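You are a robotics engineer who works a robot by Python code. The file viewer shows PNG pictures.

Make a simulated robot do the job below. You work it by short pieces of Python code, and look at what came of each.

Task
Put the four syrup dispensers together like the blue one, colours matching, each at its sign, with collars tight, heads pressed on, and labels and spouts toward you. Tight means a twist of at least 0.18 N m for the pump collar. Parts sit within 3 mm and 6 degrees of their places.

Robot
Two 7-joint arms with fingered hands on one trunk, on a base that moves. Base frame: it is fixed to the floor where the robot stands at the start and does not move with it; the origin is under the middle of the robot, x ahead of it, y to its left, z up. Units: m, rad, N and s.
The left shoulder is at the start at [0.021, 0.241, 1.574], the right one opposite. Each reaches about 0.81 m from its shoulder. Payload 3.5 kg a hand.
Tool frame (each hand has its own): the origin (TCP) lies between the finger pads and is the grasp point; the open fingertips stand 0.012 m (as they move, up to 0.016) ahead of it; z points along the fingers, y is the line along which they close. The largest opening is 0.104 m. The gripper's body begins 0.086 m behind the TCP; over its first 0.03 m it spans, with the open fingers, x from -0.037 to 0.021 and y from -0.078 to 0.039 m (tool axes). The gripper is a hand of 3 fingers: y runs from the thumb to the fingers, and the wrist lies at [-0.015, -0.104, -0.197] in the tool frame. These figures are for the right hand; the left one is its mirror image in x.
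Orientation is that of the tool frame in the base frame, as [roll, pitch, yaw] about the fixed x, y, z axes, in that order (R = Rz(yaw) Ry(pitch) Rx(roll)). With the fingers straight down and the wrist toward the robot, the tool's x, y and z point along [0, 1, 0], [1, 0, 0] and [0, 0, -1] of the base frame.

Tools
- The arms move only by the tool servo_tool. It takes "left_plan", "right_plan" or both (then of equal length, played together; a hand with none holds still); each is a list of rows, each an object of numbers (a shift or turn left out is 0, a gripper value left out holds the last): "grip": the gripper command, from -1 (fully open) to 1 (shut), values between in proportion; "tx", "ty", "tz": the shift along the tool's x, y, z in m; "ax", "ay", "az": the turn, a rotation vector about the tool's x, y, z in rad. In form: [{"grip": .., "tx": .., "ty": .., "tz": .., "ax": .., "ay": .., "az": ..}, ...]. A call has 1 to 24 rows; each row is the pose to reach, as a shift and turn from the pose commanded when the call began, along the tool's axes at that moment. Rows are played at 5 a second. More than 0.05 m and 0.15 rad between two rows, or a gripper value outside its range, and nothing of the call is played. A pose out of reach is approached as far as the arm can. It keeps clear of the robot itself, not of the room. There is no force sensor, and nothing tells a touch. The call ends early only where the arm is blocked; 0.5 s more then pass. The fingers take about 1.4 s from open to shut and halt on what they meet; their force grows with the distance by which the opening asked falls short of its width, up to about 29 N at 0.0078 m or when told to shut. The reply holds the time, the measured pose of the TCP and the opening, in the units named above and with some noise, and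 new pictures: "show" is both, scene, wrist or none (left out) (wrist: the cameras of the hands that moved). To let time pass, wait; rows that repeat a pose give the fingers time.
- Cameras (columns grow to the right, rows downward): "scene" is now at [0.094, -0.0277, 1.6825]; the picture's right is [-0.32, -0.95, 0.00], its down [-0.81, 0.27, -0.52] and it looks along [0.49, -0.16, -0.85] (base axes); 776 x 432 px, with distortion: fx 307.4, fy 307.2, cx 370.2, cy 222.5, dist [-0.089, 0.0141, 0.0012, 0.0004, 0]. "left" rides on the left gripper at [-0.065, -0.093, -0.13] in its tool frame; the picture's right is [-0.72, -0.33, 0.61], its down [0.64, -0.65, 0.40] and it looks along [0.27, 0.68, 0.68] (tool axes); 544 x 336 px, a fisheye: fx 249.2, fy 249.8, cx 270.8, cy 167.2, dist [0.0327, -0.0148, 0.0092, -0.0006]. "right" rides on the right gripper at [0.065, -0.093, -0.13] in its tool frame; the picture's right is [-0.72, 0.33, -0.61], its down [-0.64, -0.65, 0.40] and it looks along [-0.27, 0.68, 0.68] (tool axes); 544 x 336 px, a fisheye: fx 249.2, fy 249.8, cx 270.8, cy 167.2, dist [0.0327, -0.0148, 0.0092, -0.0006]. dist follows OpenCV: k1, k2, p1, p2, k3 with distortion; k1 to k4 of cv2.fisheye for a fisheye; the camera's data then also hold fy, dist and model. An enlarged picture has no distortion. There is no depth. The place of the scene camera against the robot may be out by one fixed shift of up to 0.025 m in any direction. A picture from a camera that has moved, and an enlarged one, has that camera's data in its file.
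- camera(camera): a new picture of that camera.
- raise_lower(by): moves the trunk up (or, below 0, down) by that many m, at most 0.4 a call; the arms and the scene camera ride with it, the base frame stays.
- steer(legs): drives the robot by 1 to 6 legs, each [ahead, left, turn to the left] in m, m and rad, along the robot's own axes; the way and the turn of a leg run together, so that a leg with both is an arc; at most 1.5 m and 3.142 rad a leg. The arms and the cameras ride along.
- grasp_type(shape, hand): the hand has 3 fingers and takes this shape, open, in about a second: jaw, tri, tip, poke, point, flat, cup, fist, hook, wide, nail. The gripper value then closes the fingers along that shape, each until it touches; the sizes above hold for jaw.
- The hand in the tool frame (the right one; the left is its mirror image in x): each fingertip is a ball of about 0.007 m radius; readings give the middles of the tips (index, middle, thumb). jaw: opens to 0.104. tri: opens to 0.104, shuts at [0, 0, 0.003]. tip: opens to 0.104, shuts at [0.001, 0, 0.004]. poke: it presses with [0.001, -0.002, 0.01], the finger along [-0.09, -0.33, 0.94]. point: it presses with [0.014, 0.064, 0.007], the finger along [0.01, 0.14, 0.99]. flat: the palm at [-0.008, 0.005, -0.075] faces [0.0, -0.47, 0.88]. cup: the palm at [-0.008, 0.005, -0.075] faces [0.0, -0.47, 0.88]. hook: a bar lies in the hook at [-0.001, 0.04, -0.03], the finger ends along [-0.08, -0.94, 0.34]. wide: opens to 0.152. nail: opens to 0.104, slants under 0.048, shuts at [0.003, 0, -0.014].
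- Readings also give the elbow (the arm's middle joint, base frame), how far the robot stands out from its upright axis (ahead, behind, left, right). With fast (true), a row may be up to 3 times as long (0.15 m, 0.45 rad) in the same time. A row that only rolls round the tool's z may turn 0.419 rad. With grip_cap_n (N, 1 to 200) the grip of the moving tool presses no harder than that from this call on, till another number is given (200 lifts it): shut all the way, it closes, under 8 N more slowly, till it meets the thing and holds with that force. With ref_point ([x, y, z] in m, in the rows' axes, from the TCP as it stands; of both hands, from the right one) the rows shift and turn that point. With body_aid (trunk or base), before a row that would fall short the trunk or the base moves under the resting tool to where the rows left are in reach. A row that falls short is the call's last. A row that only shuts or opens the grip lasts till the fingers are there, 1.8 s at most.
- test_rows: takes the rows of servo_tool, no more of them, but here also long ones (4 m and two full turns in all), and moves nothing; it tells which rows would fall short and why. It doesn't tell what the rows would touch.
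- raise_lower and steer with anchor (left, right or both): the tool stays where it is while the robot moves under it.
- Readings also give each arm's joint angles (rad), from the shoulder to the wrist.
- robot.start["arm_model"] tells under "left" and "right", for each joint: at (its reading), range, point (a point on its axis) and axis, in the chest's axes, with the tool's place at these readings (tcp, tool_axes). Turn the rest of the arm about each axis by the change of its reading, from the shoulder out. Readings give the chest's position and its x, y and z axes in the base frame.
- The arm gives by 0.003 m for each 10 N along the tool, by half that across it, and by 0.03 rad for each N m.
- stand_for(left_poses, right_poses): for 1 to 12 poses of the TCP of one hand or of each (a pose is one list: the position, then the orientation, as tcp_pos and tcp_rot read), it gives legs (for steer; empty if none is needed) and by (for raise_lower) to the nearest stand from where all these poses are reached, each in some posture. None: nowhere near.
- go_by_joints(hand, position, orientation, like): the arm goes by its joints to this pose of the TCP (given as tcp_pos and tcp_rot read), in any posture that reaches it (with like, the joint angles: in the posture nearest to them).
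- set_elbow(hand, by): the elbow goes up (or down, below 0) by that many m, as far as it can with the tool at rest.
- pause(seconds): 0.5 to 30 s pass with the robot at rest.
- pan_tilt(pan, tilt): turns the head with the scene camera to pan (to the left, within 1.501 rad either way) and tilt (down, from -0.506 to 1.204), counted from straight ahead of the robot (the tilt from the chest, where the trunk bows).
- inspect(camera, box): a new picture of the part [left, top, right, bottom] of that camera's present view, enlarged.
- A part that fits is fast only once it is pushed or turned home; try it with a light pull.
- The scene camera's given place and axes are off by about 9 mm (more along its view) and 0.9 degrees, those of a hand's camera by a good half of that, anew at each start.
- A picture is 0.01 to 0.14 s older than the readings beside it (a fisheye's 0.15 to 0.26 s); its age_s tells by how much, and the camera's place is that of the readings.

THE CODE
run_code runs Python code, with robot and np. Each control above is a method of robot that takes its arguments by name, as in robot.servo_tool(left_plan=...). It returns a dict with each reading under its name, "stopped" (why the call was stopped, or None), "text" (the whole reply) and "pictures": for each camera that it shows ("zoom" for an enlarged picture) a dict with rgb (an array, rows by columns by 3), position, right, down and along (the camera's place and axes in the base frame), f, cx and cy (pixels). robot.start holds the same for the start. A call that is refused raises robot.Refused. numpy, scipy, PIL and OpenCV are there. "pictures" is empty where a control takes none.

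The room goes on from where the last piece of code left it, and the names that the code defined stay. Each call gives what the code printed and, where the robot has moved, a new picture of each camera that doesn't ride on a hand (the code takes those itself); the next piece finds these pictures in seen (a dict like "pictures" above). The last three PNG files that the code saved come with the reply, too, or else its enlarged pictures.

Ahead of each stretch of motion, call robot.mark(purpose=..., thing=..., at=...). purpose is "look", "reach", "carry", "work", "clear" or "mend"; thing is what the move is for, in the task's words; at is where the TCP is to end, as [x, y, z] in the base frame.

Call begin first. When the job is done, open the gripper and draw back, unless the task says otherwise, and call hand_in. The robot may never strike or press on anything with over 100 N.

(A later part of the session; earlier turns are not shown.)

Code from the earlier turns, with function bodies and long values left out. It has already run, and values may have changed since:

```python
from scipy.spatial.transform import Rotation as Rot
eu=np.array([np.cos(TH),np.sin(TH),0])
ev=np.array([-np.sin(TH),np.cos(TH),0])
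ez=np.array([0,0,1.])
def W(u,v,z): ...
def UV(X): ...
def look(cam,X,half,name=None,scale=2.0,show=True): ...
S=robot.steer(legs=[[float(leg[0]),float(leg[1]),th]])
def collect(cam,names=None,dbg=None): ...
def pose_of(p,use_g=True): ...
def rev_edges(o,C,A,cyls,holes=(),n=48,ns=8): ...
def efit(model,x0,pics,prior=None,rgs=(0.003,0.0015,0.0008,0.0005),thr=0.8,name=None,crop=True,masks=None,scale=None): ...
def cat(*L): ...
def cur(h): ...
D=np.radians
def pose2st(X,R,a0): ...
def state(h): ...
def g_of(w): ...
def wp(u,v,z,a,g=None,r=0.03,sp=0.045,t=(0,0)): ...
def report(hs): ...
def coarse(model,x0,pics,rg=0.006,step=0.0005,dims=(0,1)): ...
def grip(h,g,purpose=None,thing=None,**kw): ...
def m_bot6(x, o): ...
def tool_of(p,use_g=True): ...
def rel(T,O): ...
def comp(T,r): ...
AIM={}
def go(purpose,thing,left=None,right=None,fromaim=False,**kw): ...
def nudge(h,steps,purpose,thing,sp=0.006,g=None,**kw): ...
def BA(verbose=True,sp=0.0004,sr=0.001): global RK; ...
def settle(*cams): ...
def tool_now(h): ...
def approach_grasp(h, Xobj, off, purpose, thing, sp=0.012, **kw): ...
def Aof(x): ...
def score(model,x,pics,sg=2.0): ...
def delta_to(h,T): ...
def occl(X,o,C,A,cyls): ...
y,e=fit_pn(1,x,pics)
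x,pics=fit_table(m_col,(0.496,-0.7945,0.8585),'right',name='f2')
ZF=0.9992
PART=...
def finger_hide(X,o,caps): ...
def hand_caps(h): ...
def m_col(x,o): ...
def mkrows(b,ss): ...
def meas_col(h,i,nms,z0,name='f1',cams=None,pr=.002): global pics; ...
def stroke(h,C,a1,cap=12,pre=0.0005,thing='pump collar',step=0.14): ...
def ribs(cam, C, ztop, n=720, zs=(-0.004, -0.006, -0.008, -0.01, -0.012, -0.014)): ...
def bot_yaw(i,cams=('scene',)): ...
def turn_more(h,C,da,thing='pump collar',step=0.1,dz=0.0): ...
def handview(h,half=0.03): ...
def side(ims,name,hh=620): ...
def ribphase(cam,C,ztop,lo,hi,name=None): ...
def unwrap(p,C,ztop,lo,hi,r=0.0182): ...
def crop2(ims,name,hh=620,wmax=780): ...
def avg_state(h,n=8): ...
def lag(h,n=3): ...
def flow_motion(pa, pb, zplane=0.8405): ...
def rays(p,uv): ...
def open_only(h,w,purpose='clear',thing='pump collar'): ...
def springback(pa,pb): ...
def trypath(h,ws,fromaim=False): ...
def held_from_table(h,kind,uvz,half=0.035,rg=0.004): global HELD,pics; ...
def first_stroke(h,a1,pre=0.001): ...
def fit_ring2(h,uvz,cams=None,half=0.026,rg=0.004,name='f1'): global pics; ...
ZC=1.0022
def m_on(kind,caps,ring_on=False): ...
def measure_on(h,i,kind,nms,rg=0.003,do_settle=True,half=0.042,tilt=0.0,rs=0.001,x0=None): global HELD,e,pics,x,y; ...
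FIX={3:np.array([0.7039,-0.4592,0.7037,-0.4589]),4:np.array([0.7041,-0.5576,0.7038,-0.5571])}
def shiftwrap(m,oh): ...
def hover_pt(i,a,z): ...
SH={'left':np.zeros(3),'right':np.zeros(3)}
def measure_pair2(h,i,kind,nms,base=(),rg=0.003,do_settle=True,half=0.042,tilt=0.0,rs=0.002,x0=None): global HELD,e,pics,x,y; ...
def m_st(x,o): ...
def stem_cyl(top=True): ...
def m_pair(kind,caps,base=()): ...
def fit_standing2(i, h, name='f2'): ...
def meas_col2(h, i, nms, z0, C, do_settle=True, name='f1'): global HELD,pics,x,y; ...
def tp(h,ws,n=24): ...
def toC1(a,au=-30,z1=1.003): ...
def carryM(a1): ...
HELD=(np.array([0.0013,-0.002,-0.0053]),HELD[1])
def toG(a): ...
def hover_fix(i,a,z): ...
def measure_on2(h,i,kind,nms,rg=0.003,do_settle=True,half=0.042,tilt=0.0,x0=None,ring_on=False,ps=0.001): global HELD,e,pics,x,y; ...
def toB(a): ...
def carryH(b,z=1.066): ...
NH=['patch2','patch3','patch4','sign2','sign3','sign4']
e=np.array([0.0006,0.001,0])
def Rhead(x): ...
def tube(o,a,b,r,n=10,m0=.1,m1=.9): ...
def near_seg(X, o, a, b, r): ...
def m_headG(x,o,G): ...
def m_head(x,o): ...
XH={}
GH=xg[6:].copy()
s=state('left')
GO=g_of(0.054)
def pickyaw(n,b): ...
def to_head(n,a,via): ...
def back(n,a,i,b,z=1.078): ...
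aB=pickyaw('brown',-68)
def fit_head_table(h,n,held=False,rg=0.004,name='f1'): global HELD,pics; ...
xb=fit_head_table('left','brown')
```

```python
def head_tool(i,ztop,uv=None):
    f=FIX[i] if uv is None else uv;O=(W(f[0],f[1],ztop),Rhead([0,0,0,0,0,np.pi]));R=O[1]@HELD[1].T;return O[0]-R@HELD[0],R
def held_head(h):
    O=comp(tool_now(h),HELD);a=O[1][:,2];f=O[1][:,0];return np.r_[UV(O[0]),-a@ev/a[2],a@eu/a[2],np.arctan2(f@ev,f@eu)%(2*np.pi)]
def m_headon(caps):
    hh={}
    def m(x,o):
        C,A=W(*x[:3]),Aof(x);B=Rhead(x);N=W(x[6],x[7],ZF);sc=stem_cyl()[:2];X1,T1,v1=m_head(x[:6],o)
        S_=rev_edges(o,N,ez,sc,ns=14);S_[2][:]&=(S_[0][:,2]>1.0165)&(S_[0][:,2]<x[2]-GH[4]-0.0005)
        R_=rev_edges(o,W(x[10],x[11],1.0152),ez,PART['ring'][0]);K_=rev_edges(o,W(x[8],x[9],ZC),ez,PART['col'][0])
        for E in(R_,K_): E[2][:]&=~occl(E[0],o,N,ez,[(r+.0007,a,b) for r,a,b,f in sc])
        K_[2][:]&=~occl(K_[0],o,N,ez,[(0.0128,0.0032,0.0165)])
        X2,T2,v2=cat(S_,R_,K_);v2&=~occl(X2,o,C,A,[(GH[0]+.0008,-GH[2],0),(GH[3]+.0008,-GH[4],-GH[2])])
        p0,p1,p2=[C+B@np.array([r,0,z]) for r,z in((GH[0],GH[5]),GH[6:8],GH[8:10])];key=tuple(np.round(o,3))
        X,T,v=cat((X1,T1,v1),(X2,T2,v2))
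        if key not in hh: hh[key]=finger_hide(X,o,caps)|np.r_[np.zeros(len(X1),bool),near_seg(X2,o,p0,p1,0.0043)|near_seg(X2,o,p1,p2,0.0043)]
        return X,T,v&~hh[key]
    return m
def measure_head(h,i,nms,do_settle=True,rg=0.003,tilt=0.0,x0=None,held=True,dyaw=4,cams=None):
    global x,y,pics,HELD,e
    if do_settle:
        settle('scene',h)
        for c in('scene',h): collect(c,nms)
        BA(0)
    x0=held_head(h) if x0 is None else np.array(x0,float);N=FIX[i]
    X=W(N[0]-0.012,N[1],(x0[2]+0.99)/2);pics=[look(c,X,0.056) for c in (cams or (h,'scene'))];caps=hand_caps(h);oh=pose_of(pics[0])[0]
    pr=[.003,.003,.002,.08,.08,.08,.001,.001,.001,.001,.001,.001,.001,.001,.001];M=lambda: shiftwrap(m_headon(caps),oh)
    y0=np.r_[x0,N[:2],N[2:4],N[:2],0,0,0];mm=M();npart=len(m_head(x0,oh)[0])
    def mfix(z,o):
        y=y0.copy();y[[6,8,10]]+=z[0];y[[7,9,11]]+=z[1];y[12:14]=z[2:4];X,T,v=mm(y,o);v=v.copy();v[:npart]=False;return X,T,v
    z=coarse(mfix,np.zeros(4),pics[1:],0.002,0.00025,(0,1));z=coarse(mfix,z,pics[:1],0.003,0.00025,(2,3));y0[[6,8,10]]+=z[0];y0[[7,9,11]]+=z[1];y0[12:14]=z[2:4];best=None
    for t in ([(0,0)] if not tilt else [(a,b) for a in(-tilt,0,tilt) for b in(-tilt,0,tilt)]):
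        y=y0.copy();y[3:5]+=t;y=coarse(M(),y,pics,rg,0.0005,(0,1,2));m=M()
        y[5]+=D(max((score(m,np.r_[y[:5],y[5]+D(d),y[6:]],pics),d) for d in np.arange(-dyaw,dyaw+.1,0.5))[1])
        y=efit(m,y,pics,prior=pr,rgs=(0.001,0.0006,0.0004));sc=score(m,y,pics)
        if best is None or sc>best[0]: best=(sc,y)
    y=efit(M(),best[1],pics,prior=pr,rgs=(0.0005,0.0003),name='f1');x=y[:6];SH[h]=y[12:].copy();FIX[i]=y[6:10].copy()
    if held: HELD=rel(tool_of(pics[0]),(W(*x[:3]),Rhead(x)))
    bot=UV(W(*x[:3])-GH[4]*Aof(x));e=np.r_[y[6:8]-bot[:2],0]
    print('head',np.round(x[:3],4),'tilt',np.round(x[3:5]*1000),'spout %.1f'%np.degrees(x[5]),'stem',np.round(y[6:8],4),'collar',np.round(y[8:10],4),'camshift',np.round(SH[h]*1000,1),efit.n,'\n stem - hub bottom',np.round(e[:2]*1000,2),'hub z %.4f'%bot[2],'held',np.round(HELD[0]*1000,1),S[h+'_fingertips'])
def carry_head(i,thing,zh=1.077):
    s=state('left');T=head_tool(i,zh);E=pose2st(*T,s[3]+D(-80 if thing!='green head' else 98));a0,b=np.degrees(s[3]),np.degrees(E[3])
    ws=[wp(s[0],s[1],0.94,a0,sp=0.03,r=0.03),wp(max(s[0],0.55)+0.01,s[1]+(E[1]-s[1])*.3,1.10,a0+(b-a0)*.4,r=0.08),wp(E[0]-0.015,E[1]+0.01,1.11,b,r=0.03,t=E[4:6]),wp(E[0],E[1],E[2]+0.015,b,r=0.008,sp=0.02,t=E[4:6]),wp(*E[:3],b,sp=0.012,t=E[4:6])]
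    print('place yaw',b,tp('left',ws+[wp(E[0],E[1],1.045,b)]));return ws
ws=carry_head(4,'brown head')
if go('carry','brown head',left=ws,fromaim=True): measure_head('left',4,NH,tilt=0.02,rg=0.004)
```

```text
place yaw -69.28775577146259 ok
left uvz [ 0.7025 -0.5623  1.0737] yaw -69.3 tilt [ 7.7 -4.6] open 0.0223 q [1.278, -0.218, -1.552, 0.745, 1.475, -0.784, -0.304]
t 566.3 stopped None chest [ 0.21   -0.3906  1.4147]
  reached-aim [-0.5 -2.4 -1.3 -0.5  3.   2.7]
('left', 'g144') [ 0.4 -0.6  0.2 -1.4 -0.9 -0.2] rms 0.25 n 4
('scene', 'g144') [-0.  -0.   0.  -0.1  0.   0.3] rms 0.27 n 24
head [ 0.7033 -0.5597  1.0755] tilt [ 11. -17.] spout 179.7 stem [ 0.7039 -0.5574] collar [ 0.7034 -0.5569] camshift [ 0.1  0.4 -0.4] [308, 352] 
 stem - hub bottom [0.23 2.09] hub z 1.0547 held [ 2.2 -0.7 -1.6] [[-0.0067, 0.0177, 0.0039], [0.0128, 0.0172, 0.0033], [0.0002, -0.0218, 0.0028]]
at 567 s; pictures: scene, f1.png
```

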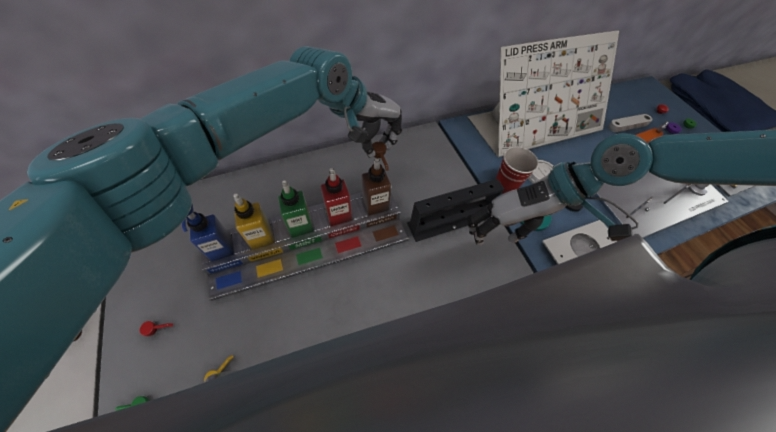

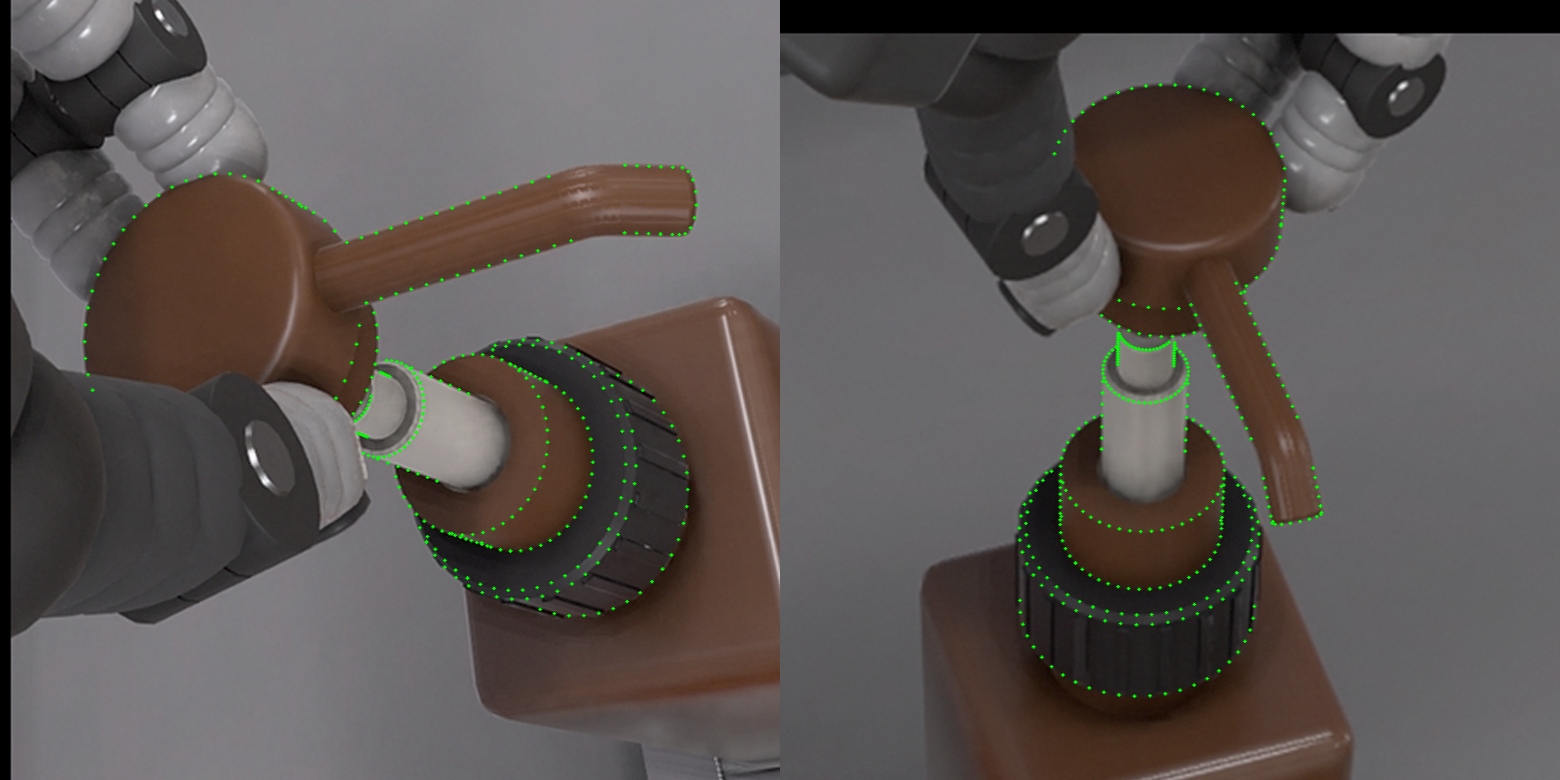

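```python
report(['left'])
def head_step(h,i,ztop,thing,level=0.8,first=0.003,sp=0.006,gain=1.0,purpose='carry',**kw):
    t=x[3:5]*(1-level);A2=Aof([0,0,0,*t]);bot=UV(W(*x[:3])-GH[4]*Aof(x))[:2]+gain*e[:2];top=bot+UV(GH[4]*A2)[:2];dz=ztop-x[2];z1=max(dz*0.5,-first)
    O=(W(top[0],top[1],x[2]+z1),Rhead([0,0,0,t[0],t[1],np.pi if abs(x[5]-np.pi)>0.012 else x[5]]));R=O[1]@HELD[1].T
    d=delta_to(h,(O[0]-R@HELD[0],R));d2=d.copy();d2[2]+=dz-z1;print('shift',np.round(d2*1000,1))
    return nudge(h,[d,d2],purpose,thing,sp=sp,**kw)
head_step('left',4,1.068,'brown head')
measure_head('left',4,NH)
```

```text
left uvz [ 0.7026 -0.5622  1.0736] yaw -69.3 tilt [ 7.7 -4.6] open 0.0232 q [1.278, -0.218, -1.553, 0.747, 1.471, -0.782, -0.3]
t 566.8 stopped None chest [ 0.21   -0.3906  1.4147]
shift [ 0.5  2.3 -7.5  0.1 -9.2 13.5]
left uvz [ 0.7003 -0.5606  1.0669] yaw -69.9 tilt [1.7 5.9] open 0.0232 q [1.258, -0.223, -1.538, 0.714, 1.492, -0.784, -0.356]
t 567.4 stopped None chest [ 0.21   -0.3906  1.4147]
  reached-aim [ -3.2  -3.   -0.6 -10.6   6.2  -0.3]
('left', 'g145') [-0.3  0.1 -0.2  0.3  0.6  0.1] rms 0.28 n 4
('scene', 'g145') [-0.   0.   0.  -0.1 -0.   0.3] rms 0.26 n 24
head [ 0.703  -0.5577  1.068 ] tilt [ 7. -6.] spout 179.1 stem [ 0.7043 -0.5575] collar [ 0.7034 -0.5568] camshift [ 0.3 -0.1  0.1] [272, 264] 
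 stem - hub bottom [ 1.19 -0.03] hub z 1.0471 held [ 2.3 -1.2 -1.1] [[-0.0067, 0.0177, 0.0039], [0.0128, 0.0172, 0.0033], [0.0002, -0.0218, 0.0028]]
at 568 s; pictures: scene, f1.png
```

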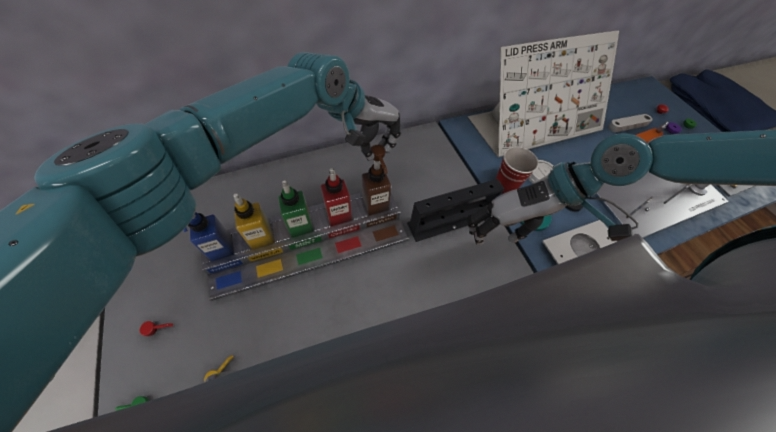

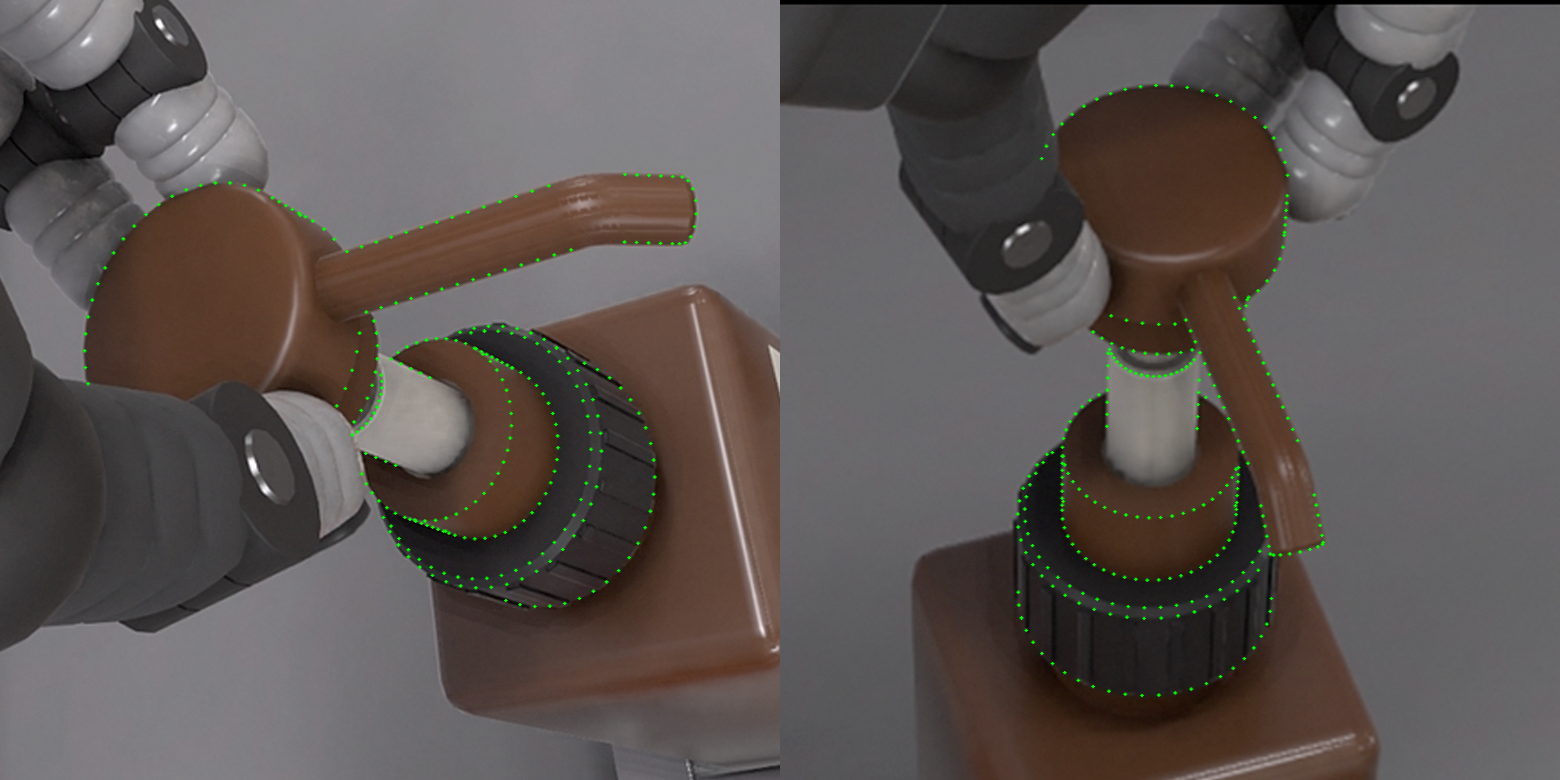

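```python
e[0]-=0.0003
head_step('left',4,1.062,'brown head',level=0.0,first=0.0005,sp=0.003)
measure_head('left',4,NH)
```

```text
shift [ 0.9 -0.1 -6.  16.2 -0.2 -0.1]
left uvz [ 0.703  -0.5596  1.0625] yaw -68.5 tilt [-5.7  7.4] open 0.0232 q [1.25, -0.227, -1.536, 0.702, 1.484, -0.768, -0.34]
t 569.2 stopped None chest [ 0.2097 -0.3904  1.4148]
  reached-aim [-1.4 -1.9  0.9 -2.7 -1.   1.3]
('left', 'g146') [-0.2 -0.1  0.1 -0.3  0.5 -0.2] rms 0.19 n 4
('scene', 'g146') [ 0.  -0.  -0.1 -0.1 -0.1  0.2] rms 0.20 n 24
head [ 0.7051 -0.5575  1.0647] tilt [-9. 42.] spout 180.5 stem [ 0.7046 -0.5578] collar [ 0.7034 -0.5569] camshift [ 0.1  0.3 -0.3] [260, 270] 
 stem - hub bottom [ 0.36 -0.13] hub z 1.0438 held [ 2.4 -1.  -2. ] [[-0.0067, 0.0177, 0.0039], [0.0111, 0.0168, 0.004], [0.0002, -0.0218, 0.0028]]
at 570 s; pictures: scene, f1.png
```

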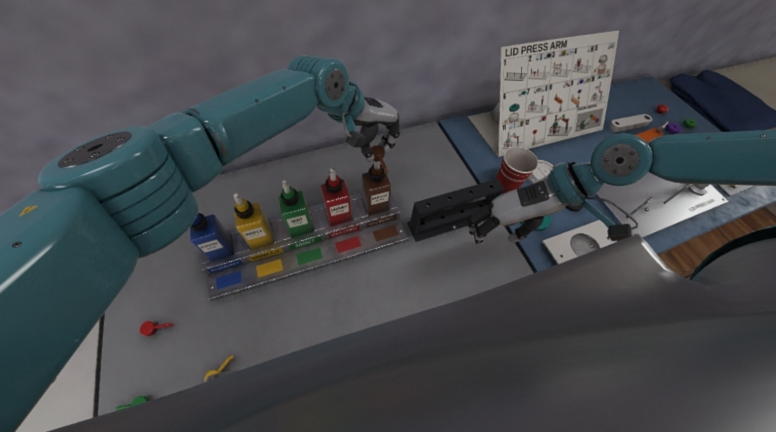

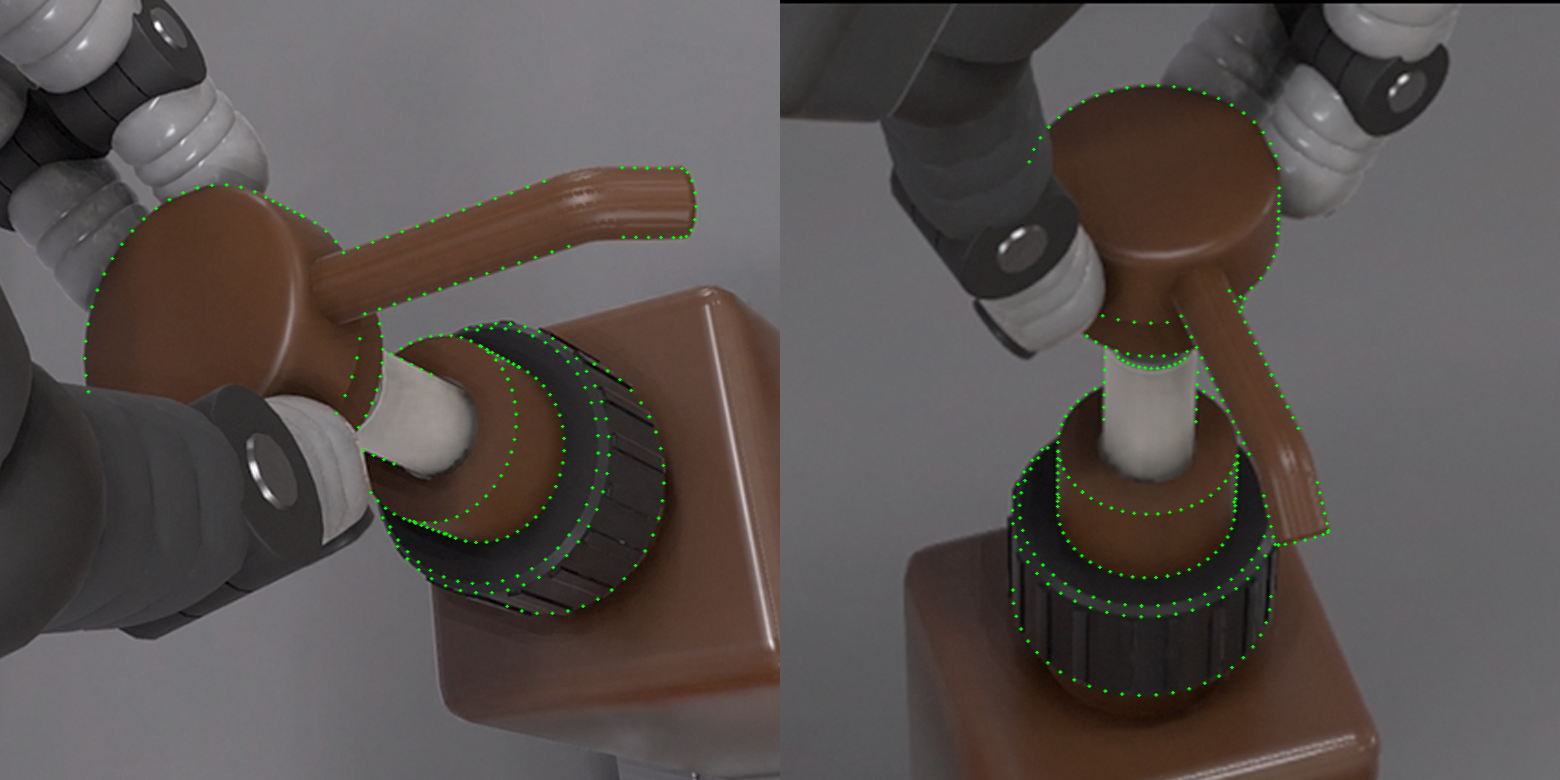

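```python
nudge('left',[[-0.0011,-0.0001,0.0],[-0.0011,-0.0001,-0.0015]],'work','brown head',sp=0.002)
measure_head('left',4,NH,tilt=0.02)
```

```text
left uvz [ 0.703  -0.5592  1.0584] yaw -68.5 tilt [-3.8  8.2] open 0.0231 q [1.243, -0.225, -1.539, 0.703, 1.48, -0.763, -0.34]
t 570.3 stopped None chest [ 0.2099 -0.3905  1.4147]
  reached-aim [-0.3 -1.4 -1.7 -2.8  0.9  2. ]
('left', 'g147') [ 0.4  0.  -0.1  0.2 -0.8 -0.1] rms 0.34 n 4
('scene', 'g147') [ 0.  -0.  -0.  -0.1 -0.   0.2] rms 0.23 n 24
head [ 0.7041 -0.5572  1.0605] tilt [-3.  9.] spout 180.5 stem [ 0.7039 -0.5574] collar [ 0.7033 -0.5568] camshift [0.  0.1 0.4] [254, 249] 
 stem - hub bottom [ 0.04 -0.14] hub z 1.0397 held [ 2.7 -1.  -1.2] [[-0.0058, 0.0178, 0.0042], [0.0111, 0.0168, 0.004], [0.0002, -0.0218, 0.0028]]
at 571 s; pictures: scene, f1.png
```

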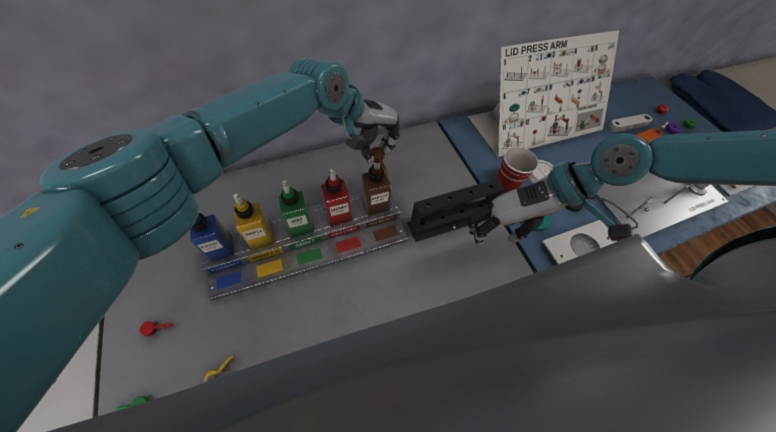

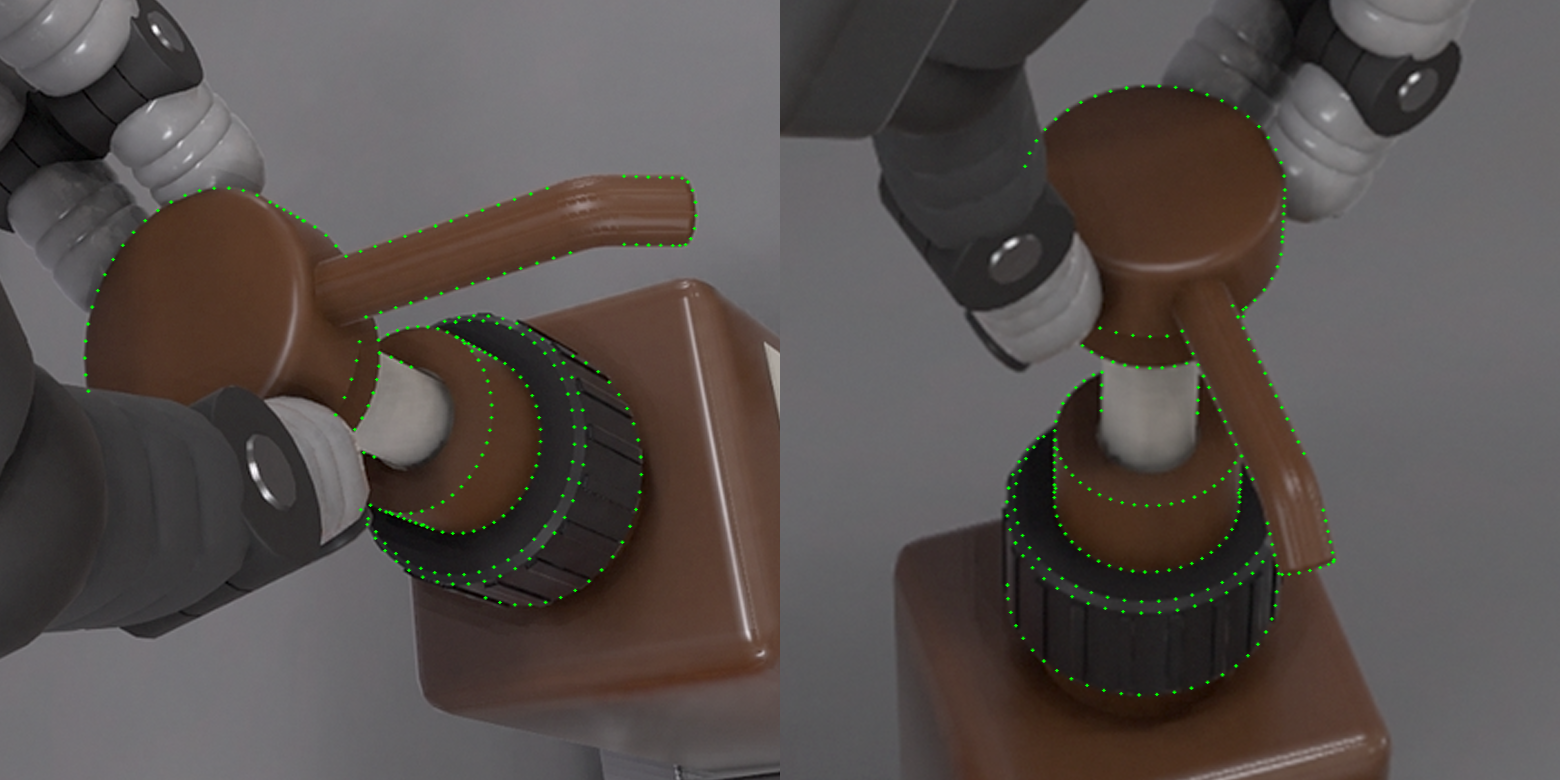

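```python
def press(h,dz,thing,sp=0.003,cap=None):
    kw={} if cap is None else dict(grip_cap_n=cap)
    return nudge(h,[[0,0,dz]],'work',thing,sp=sp,**kw)
Z0=AIM['left'][2]-(x[2]-1.0571)   # aim at which the head is at its seat with no load
press('left',Z0-0.005-AIM['left'][2],'brown head',cap=25)
x0=x.copy();x0[2]=1.058;measure_head('left',4,NH,x0=x0)
```

```text
left uvz [ 0.7035 -0.5593  1.0541] yaw -68.5 tilt [-8.1  5.4] open 0.0208 q [1.232, -0.237, -1.534, 0.677, 1.484, -0.756, -0.363]
t 571.9 stopped None chest [ 0.2094 -0.3906  1.413 ]
  reached-aim [ 0.2 -1.5  2.5 -2.7 -3.4 -0.8]
('left', 'g148') [-0.6 -0.5  0.2 -1.2  1.1 -0.4] rms 0.60 n 4
('scene', 'g148') [-0.  -0.  -0.  -0.2  0.   0.2] rms 0.23 n 24
head [ 0.7042 -0.558   1.057 ] tilt [-8.  9.] spout 179.5 stem [ 0.7042 -0.558 ] collar [ 0.7038 -0.5574] camshift [ 0.  -0.1 -0.6] [237, 222] 
 stem - hub bottom [0.2 0.2] hub z 1.0362 held [ 2.2 -1.3 -2.9] [[-0.0089, 0.016, 0.0031], [0.0109, 0.0159, 0.0041], [-0.0003, -0.0212, 0.0026]]
at 572 s; pictures: scene, f1.png
```

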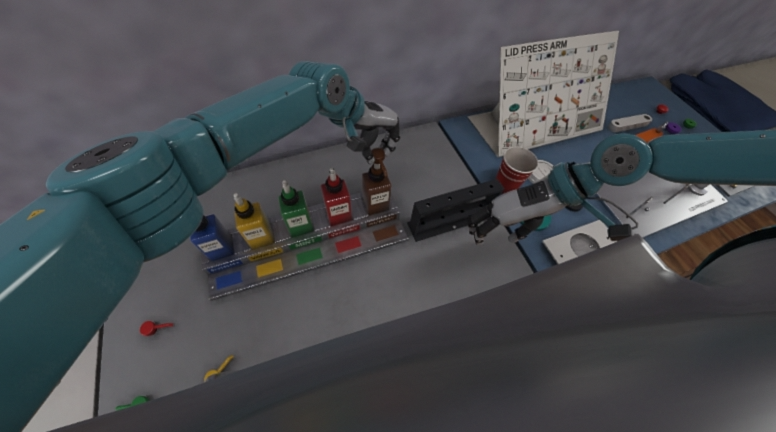

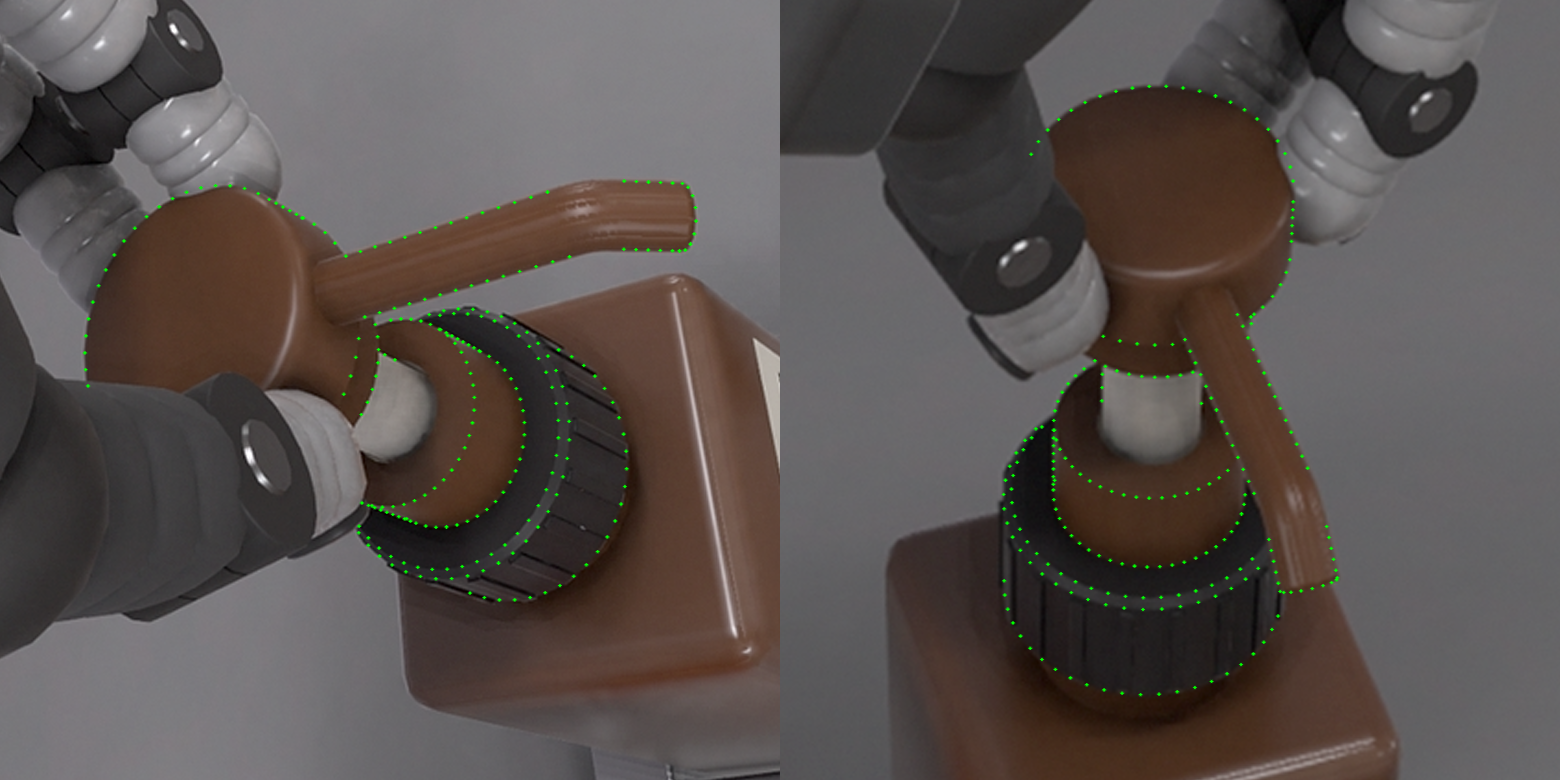

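```python
def measure_lift(h,i,nms,zguess=(0,0.002,0.004)):
    global pics
    settle('scene',h)
    for c in('scene',h): collect(c,nms)
    BA(0);x0=held_head(h);N=FIX[i]
    pics=[look(c,W(N[0]-0.012,N[1],1.022),0.056) for c in (h,'scene')];caps=hand_caps(h);oh=pose_of(pics[0])[0]
    def M():
        m0=m_headon(caps)
        def m(z,o):
            q=z[:12].copy();q[2]-=z[12];X,T,v=m0(q,o);return X+z[12]*ez,T,v
        return shiftwrap(m,oh)
    pr=[.003,.003,.002,.05,.05,.05,.001,.001,.001,.001,.001,.001,.002,.0006,.0006,.0006];best=None
    for dz in np.arange(0,0.0051,0.001):
        y=np.r_[x0,N[:2],N[2:4],N[:2],dz,0,0,0];y=coarse(M(),y,pics,0.002,0.0005,(0,1,2))
        m=M();y=efit(m,y,pics,prior=pr,rgs=(0.0012,0.0006,0.0004));sc=score(m,y,pics)
        if best is None or sc>best[0]: best=(sc,y)
    y=efit(M(),best[1],pics,prior=pr,rgs=(0.0005,0.0003),name='f1')
    print('head',np.round(y[:3],4),'tilt',np.round(y[3:5]*1000),'spout %.1f'%np.degrees(y[5]),'bottle lifted %.1f mm'%(y[12]*1000),'head above its seat %.1f mm'%((y[2]-y[12]-1.0571)*1000),'stem',np.round(y[6:8],4),efit.n);return y
press('left',Z0+0.003-AIM['left'][2],'brown head',sp=0.003)
yl=measure_lift('left',4,NH)
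```

```text
left uvz [ 0.7012 -0.5583  1.0566] yaw -68.5 tilt [-4.8  7.8] open 0.0194 q [1.237, -0.222, -1.538, 0.71, 1.471, -0.761, -0.335]
t 573.5 stopped None chest [ 0.2103 -0.3914  1.4126]
  reached-aim [-2.2 -0.5 -3.  -2.8 -0.1  1.6]
('left', 'g149') [-0.1  0.2 -0.2  0.6  0.3  0.1] rms 0.30 n 4
('scene', 'g149') [ 0.  -0.  -0.1 -0.  -0.   0.1] rms 0.22 n 24
head [ 0.7033 -0.5569  1.0593] tilt [-13.  26.] spout 181.2 bottle lifted 1.8 mm head above its seat 0.4 mm stem [ 0.704  -0.5574] [241, 228]
at 574 s; pictures: scene, f1.png
```

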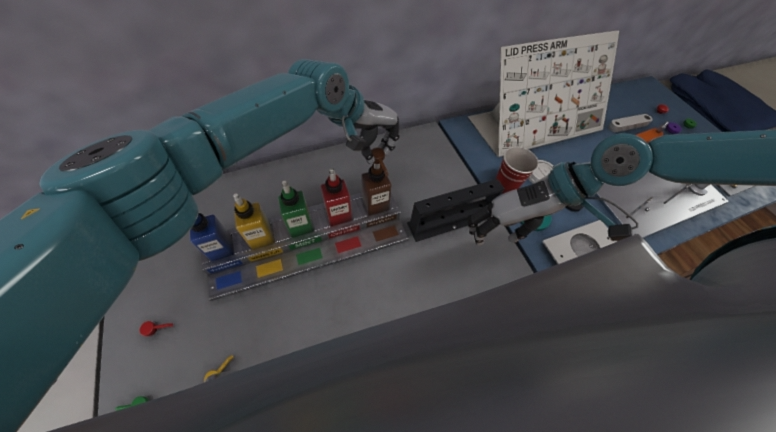

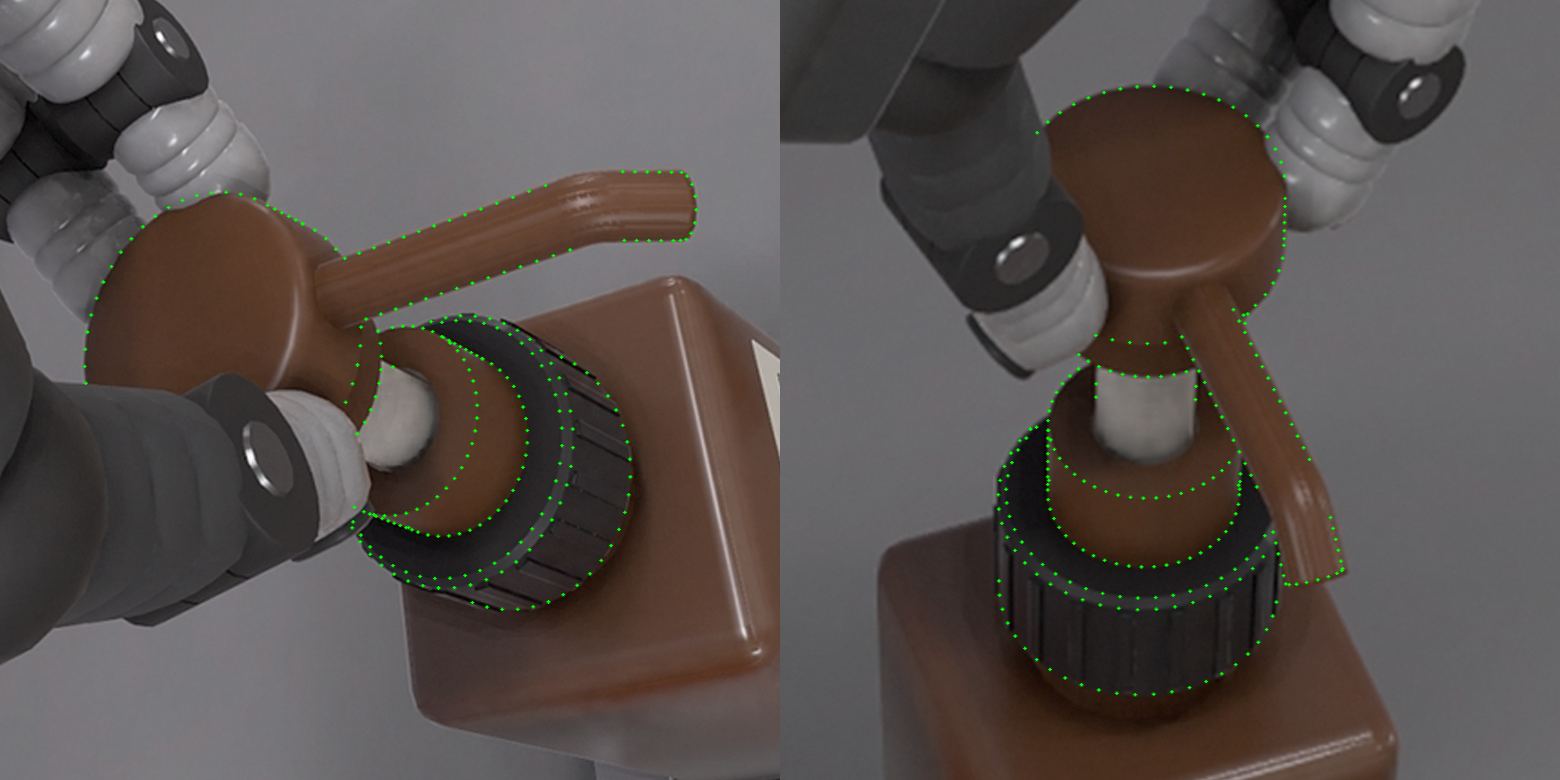

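```python
def fit_rigid(h,i,y,name='f2',cams=None):
    # the whole dispenser as one body that may lean and rise; the head may slide, lean and turn on it
    N=FIX[i];cams=cams or (h,'scene');ps=[look(c,W(N[0]-0.012,N[1],1.0),0.085) for c in cams];caps=hand_caps(h);oh=pose_of(ps[0])[0];m0=m_headon(caps);Pv=W(N[0],N[1],1.0)
    def m(z,o):
        Q=Rot.from_rotvec(z[3]*eu+z[4]*ev).as_matrix();t=W(*z[:3])-W(0,0,0);o2=Q.T@(o-Pv-t)+Pv
        q=np.r_[N[0],N[1],1.0571+z[5],z[6],z[7],z[8],N[:4],N[:2]];X,T,v=m0(q,o2)
        B=m_bot6([N[2],N[3],0.9578,z[9],0,0],o2);B[2][:]&=(B[0][:,2]>0.89)&(B[0][:,2]<0.972)&~occl(B[0],o2,W(N[2],N[3],1.0),ez,[(0.02,-0.03,0.06)])
        X,T,v=cat((X,T,v),B);return (X-Pv)@Q.T+Pv+t,T@Q.T,v
    z=efit(shiftwrap(m,oh),[y[6]-N[0],y[7]-N[1],y[12],0,0,0,0,0,y[5],np.pi-0.03,0,0,0],ps,prior=[.003,.003,.003,.05,.05,.003,.05,.05,.05,.05,.001,.001,.001],rgs=(0.002,0.001,0.0006,0.0004),name=name)
    print('shift',np.round(z[:3]*1000,1),'lean',np.round(z[3:5]*1000),'head above seat %.2f mm'%(z[5]*1000),'head lean on stem',np.round(z[6:8]*1000),'spout %.1f label %.1f'%(np.degrees(z[8]),np.degrees(z[9])),'cam',np.round(z[10:]*1000,1),efit.n);return z
zr=fit_rigid('left',4,yl)
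```

```text
shift [-0.7  0.8  1.5] lean [-0.  3.] head above seat 0.09 mm head lean on stem [-11.   3.] spout 181.8 label 180.2 cam [0.1 0.1 0.5] [329, 319]
at 574 s; pictures: f2.png
```

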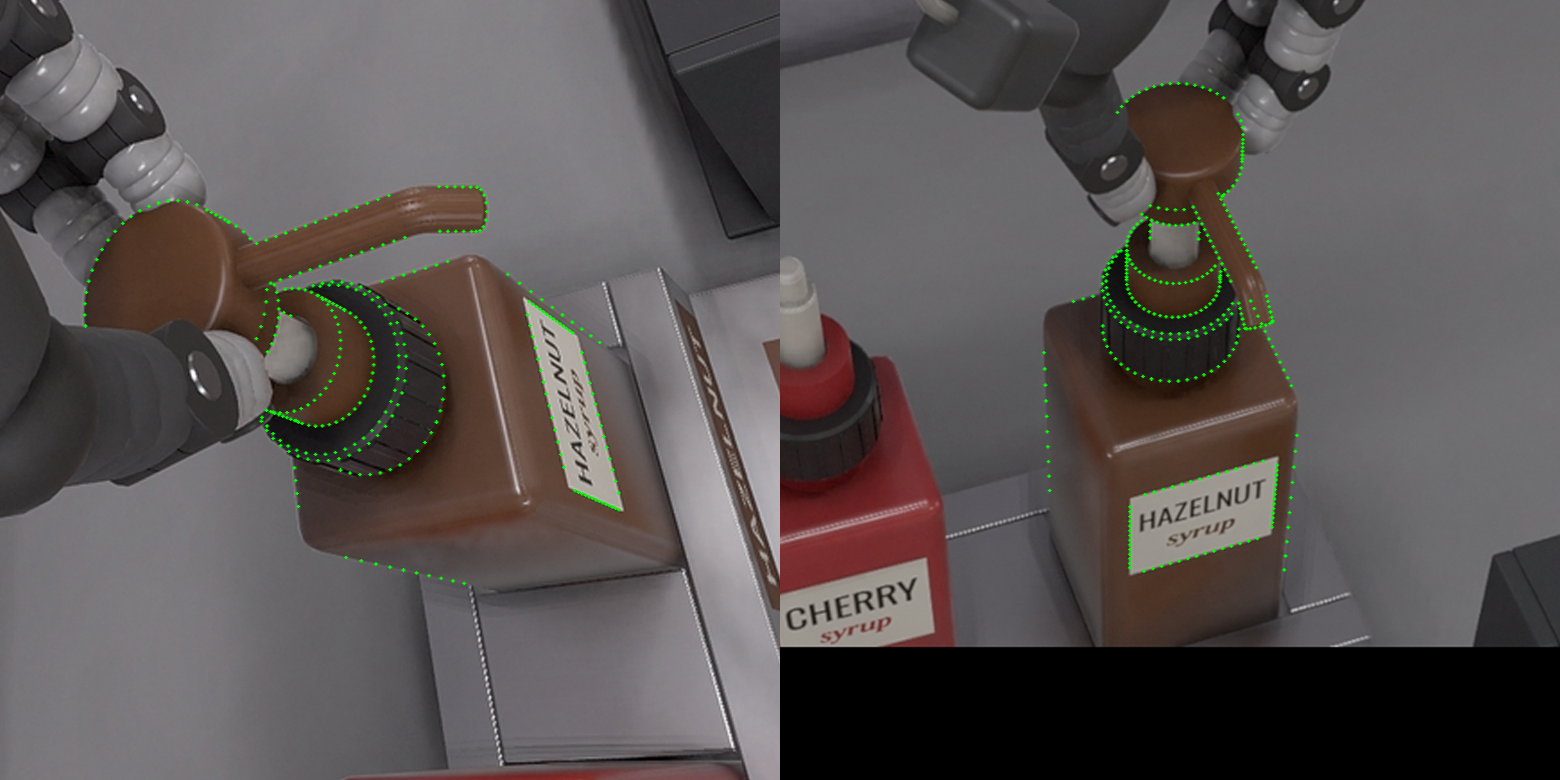

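```python
press('left',Z0-0.0005-AIM['left'][2],'brown head',sp=0.003)
open_only('left',0.054,thing='brown head');s=state('left')
aR=pickyaw('red',-72)
ws=to_head('red',aR,[wp(0.57,-0.36,1.12,-40,r=0.08),wp(0.55,-0.05,1.08,0,r=0.08)]);ws[0]['s'][2]=1.095
print(aR,tp('left',ws+back('red',aR,3,-72)))
go('reach','red head',left=ws,fromaim=True)
settle('left','scene');[collect(c,None) for c in('scene','left')];BA(0)
xb=fit_head_table('left','red');look('scene',W(0.69,-0.557,1.0),0.07,'b',1.3)
```

```text
left uvz [ 0.7009 -0.558   1.056 ] yaw -68.7 tilt [-6.3  6.1] open 0.0195 q [1.232, -0.229, -1.532, 0.695, 1.475, -0.759, -0.349]
t 574.7 stopped None chest [ 0.2099 -0.3913  1.4127]
  reached-aim [-2.4 -0.2 -0.1 -5.7 -1.6  0. ]
left uvz [ 0.7025 -0.5585  1.0547] yaw -68.6 tilt [-5.3  6.5] open 0.053 q [1.232, -0.229, -1.534, 0.693, 1.475, -0.759, -0.351]
t 576.3 stopped None chest [ 0.2101 -0.3914  1.4126]
[[-0.0065, 0.0341, 0.0037], [0.011, 0.0332, 0.0039], [-0.0008, -0.0353, 0.003]]
11.73420638146672 ok
left uvz [0.5683 0.0228 0.92  ] yaw 11.6 tilt [4.6 2.6] open 0.0529 q [0.876, 1.257, -1.81, 1.773, 0.007, -0.641, 1.805]
t 580.7 stopped None chest [ 0.2099 -0.3906  1.4145]
  reached-aim [ 1.1  0.9  0.  -1.6  4.6  2.6]
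('left', 'g150') [ 0.2 -0.1 -0.2  0.4  0.1 -0.4] rms 0.42 n 8
('scene', 'g150') [ 0.   0.   0.   0.  -0.  -0.1] rms 0.28 n 44
red [0.5669 0.0218 0.8613] tilt [-1. -0.] spout -96.2 [118]
at 581 s; pictures: scene, f1.png, b.png
```

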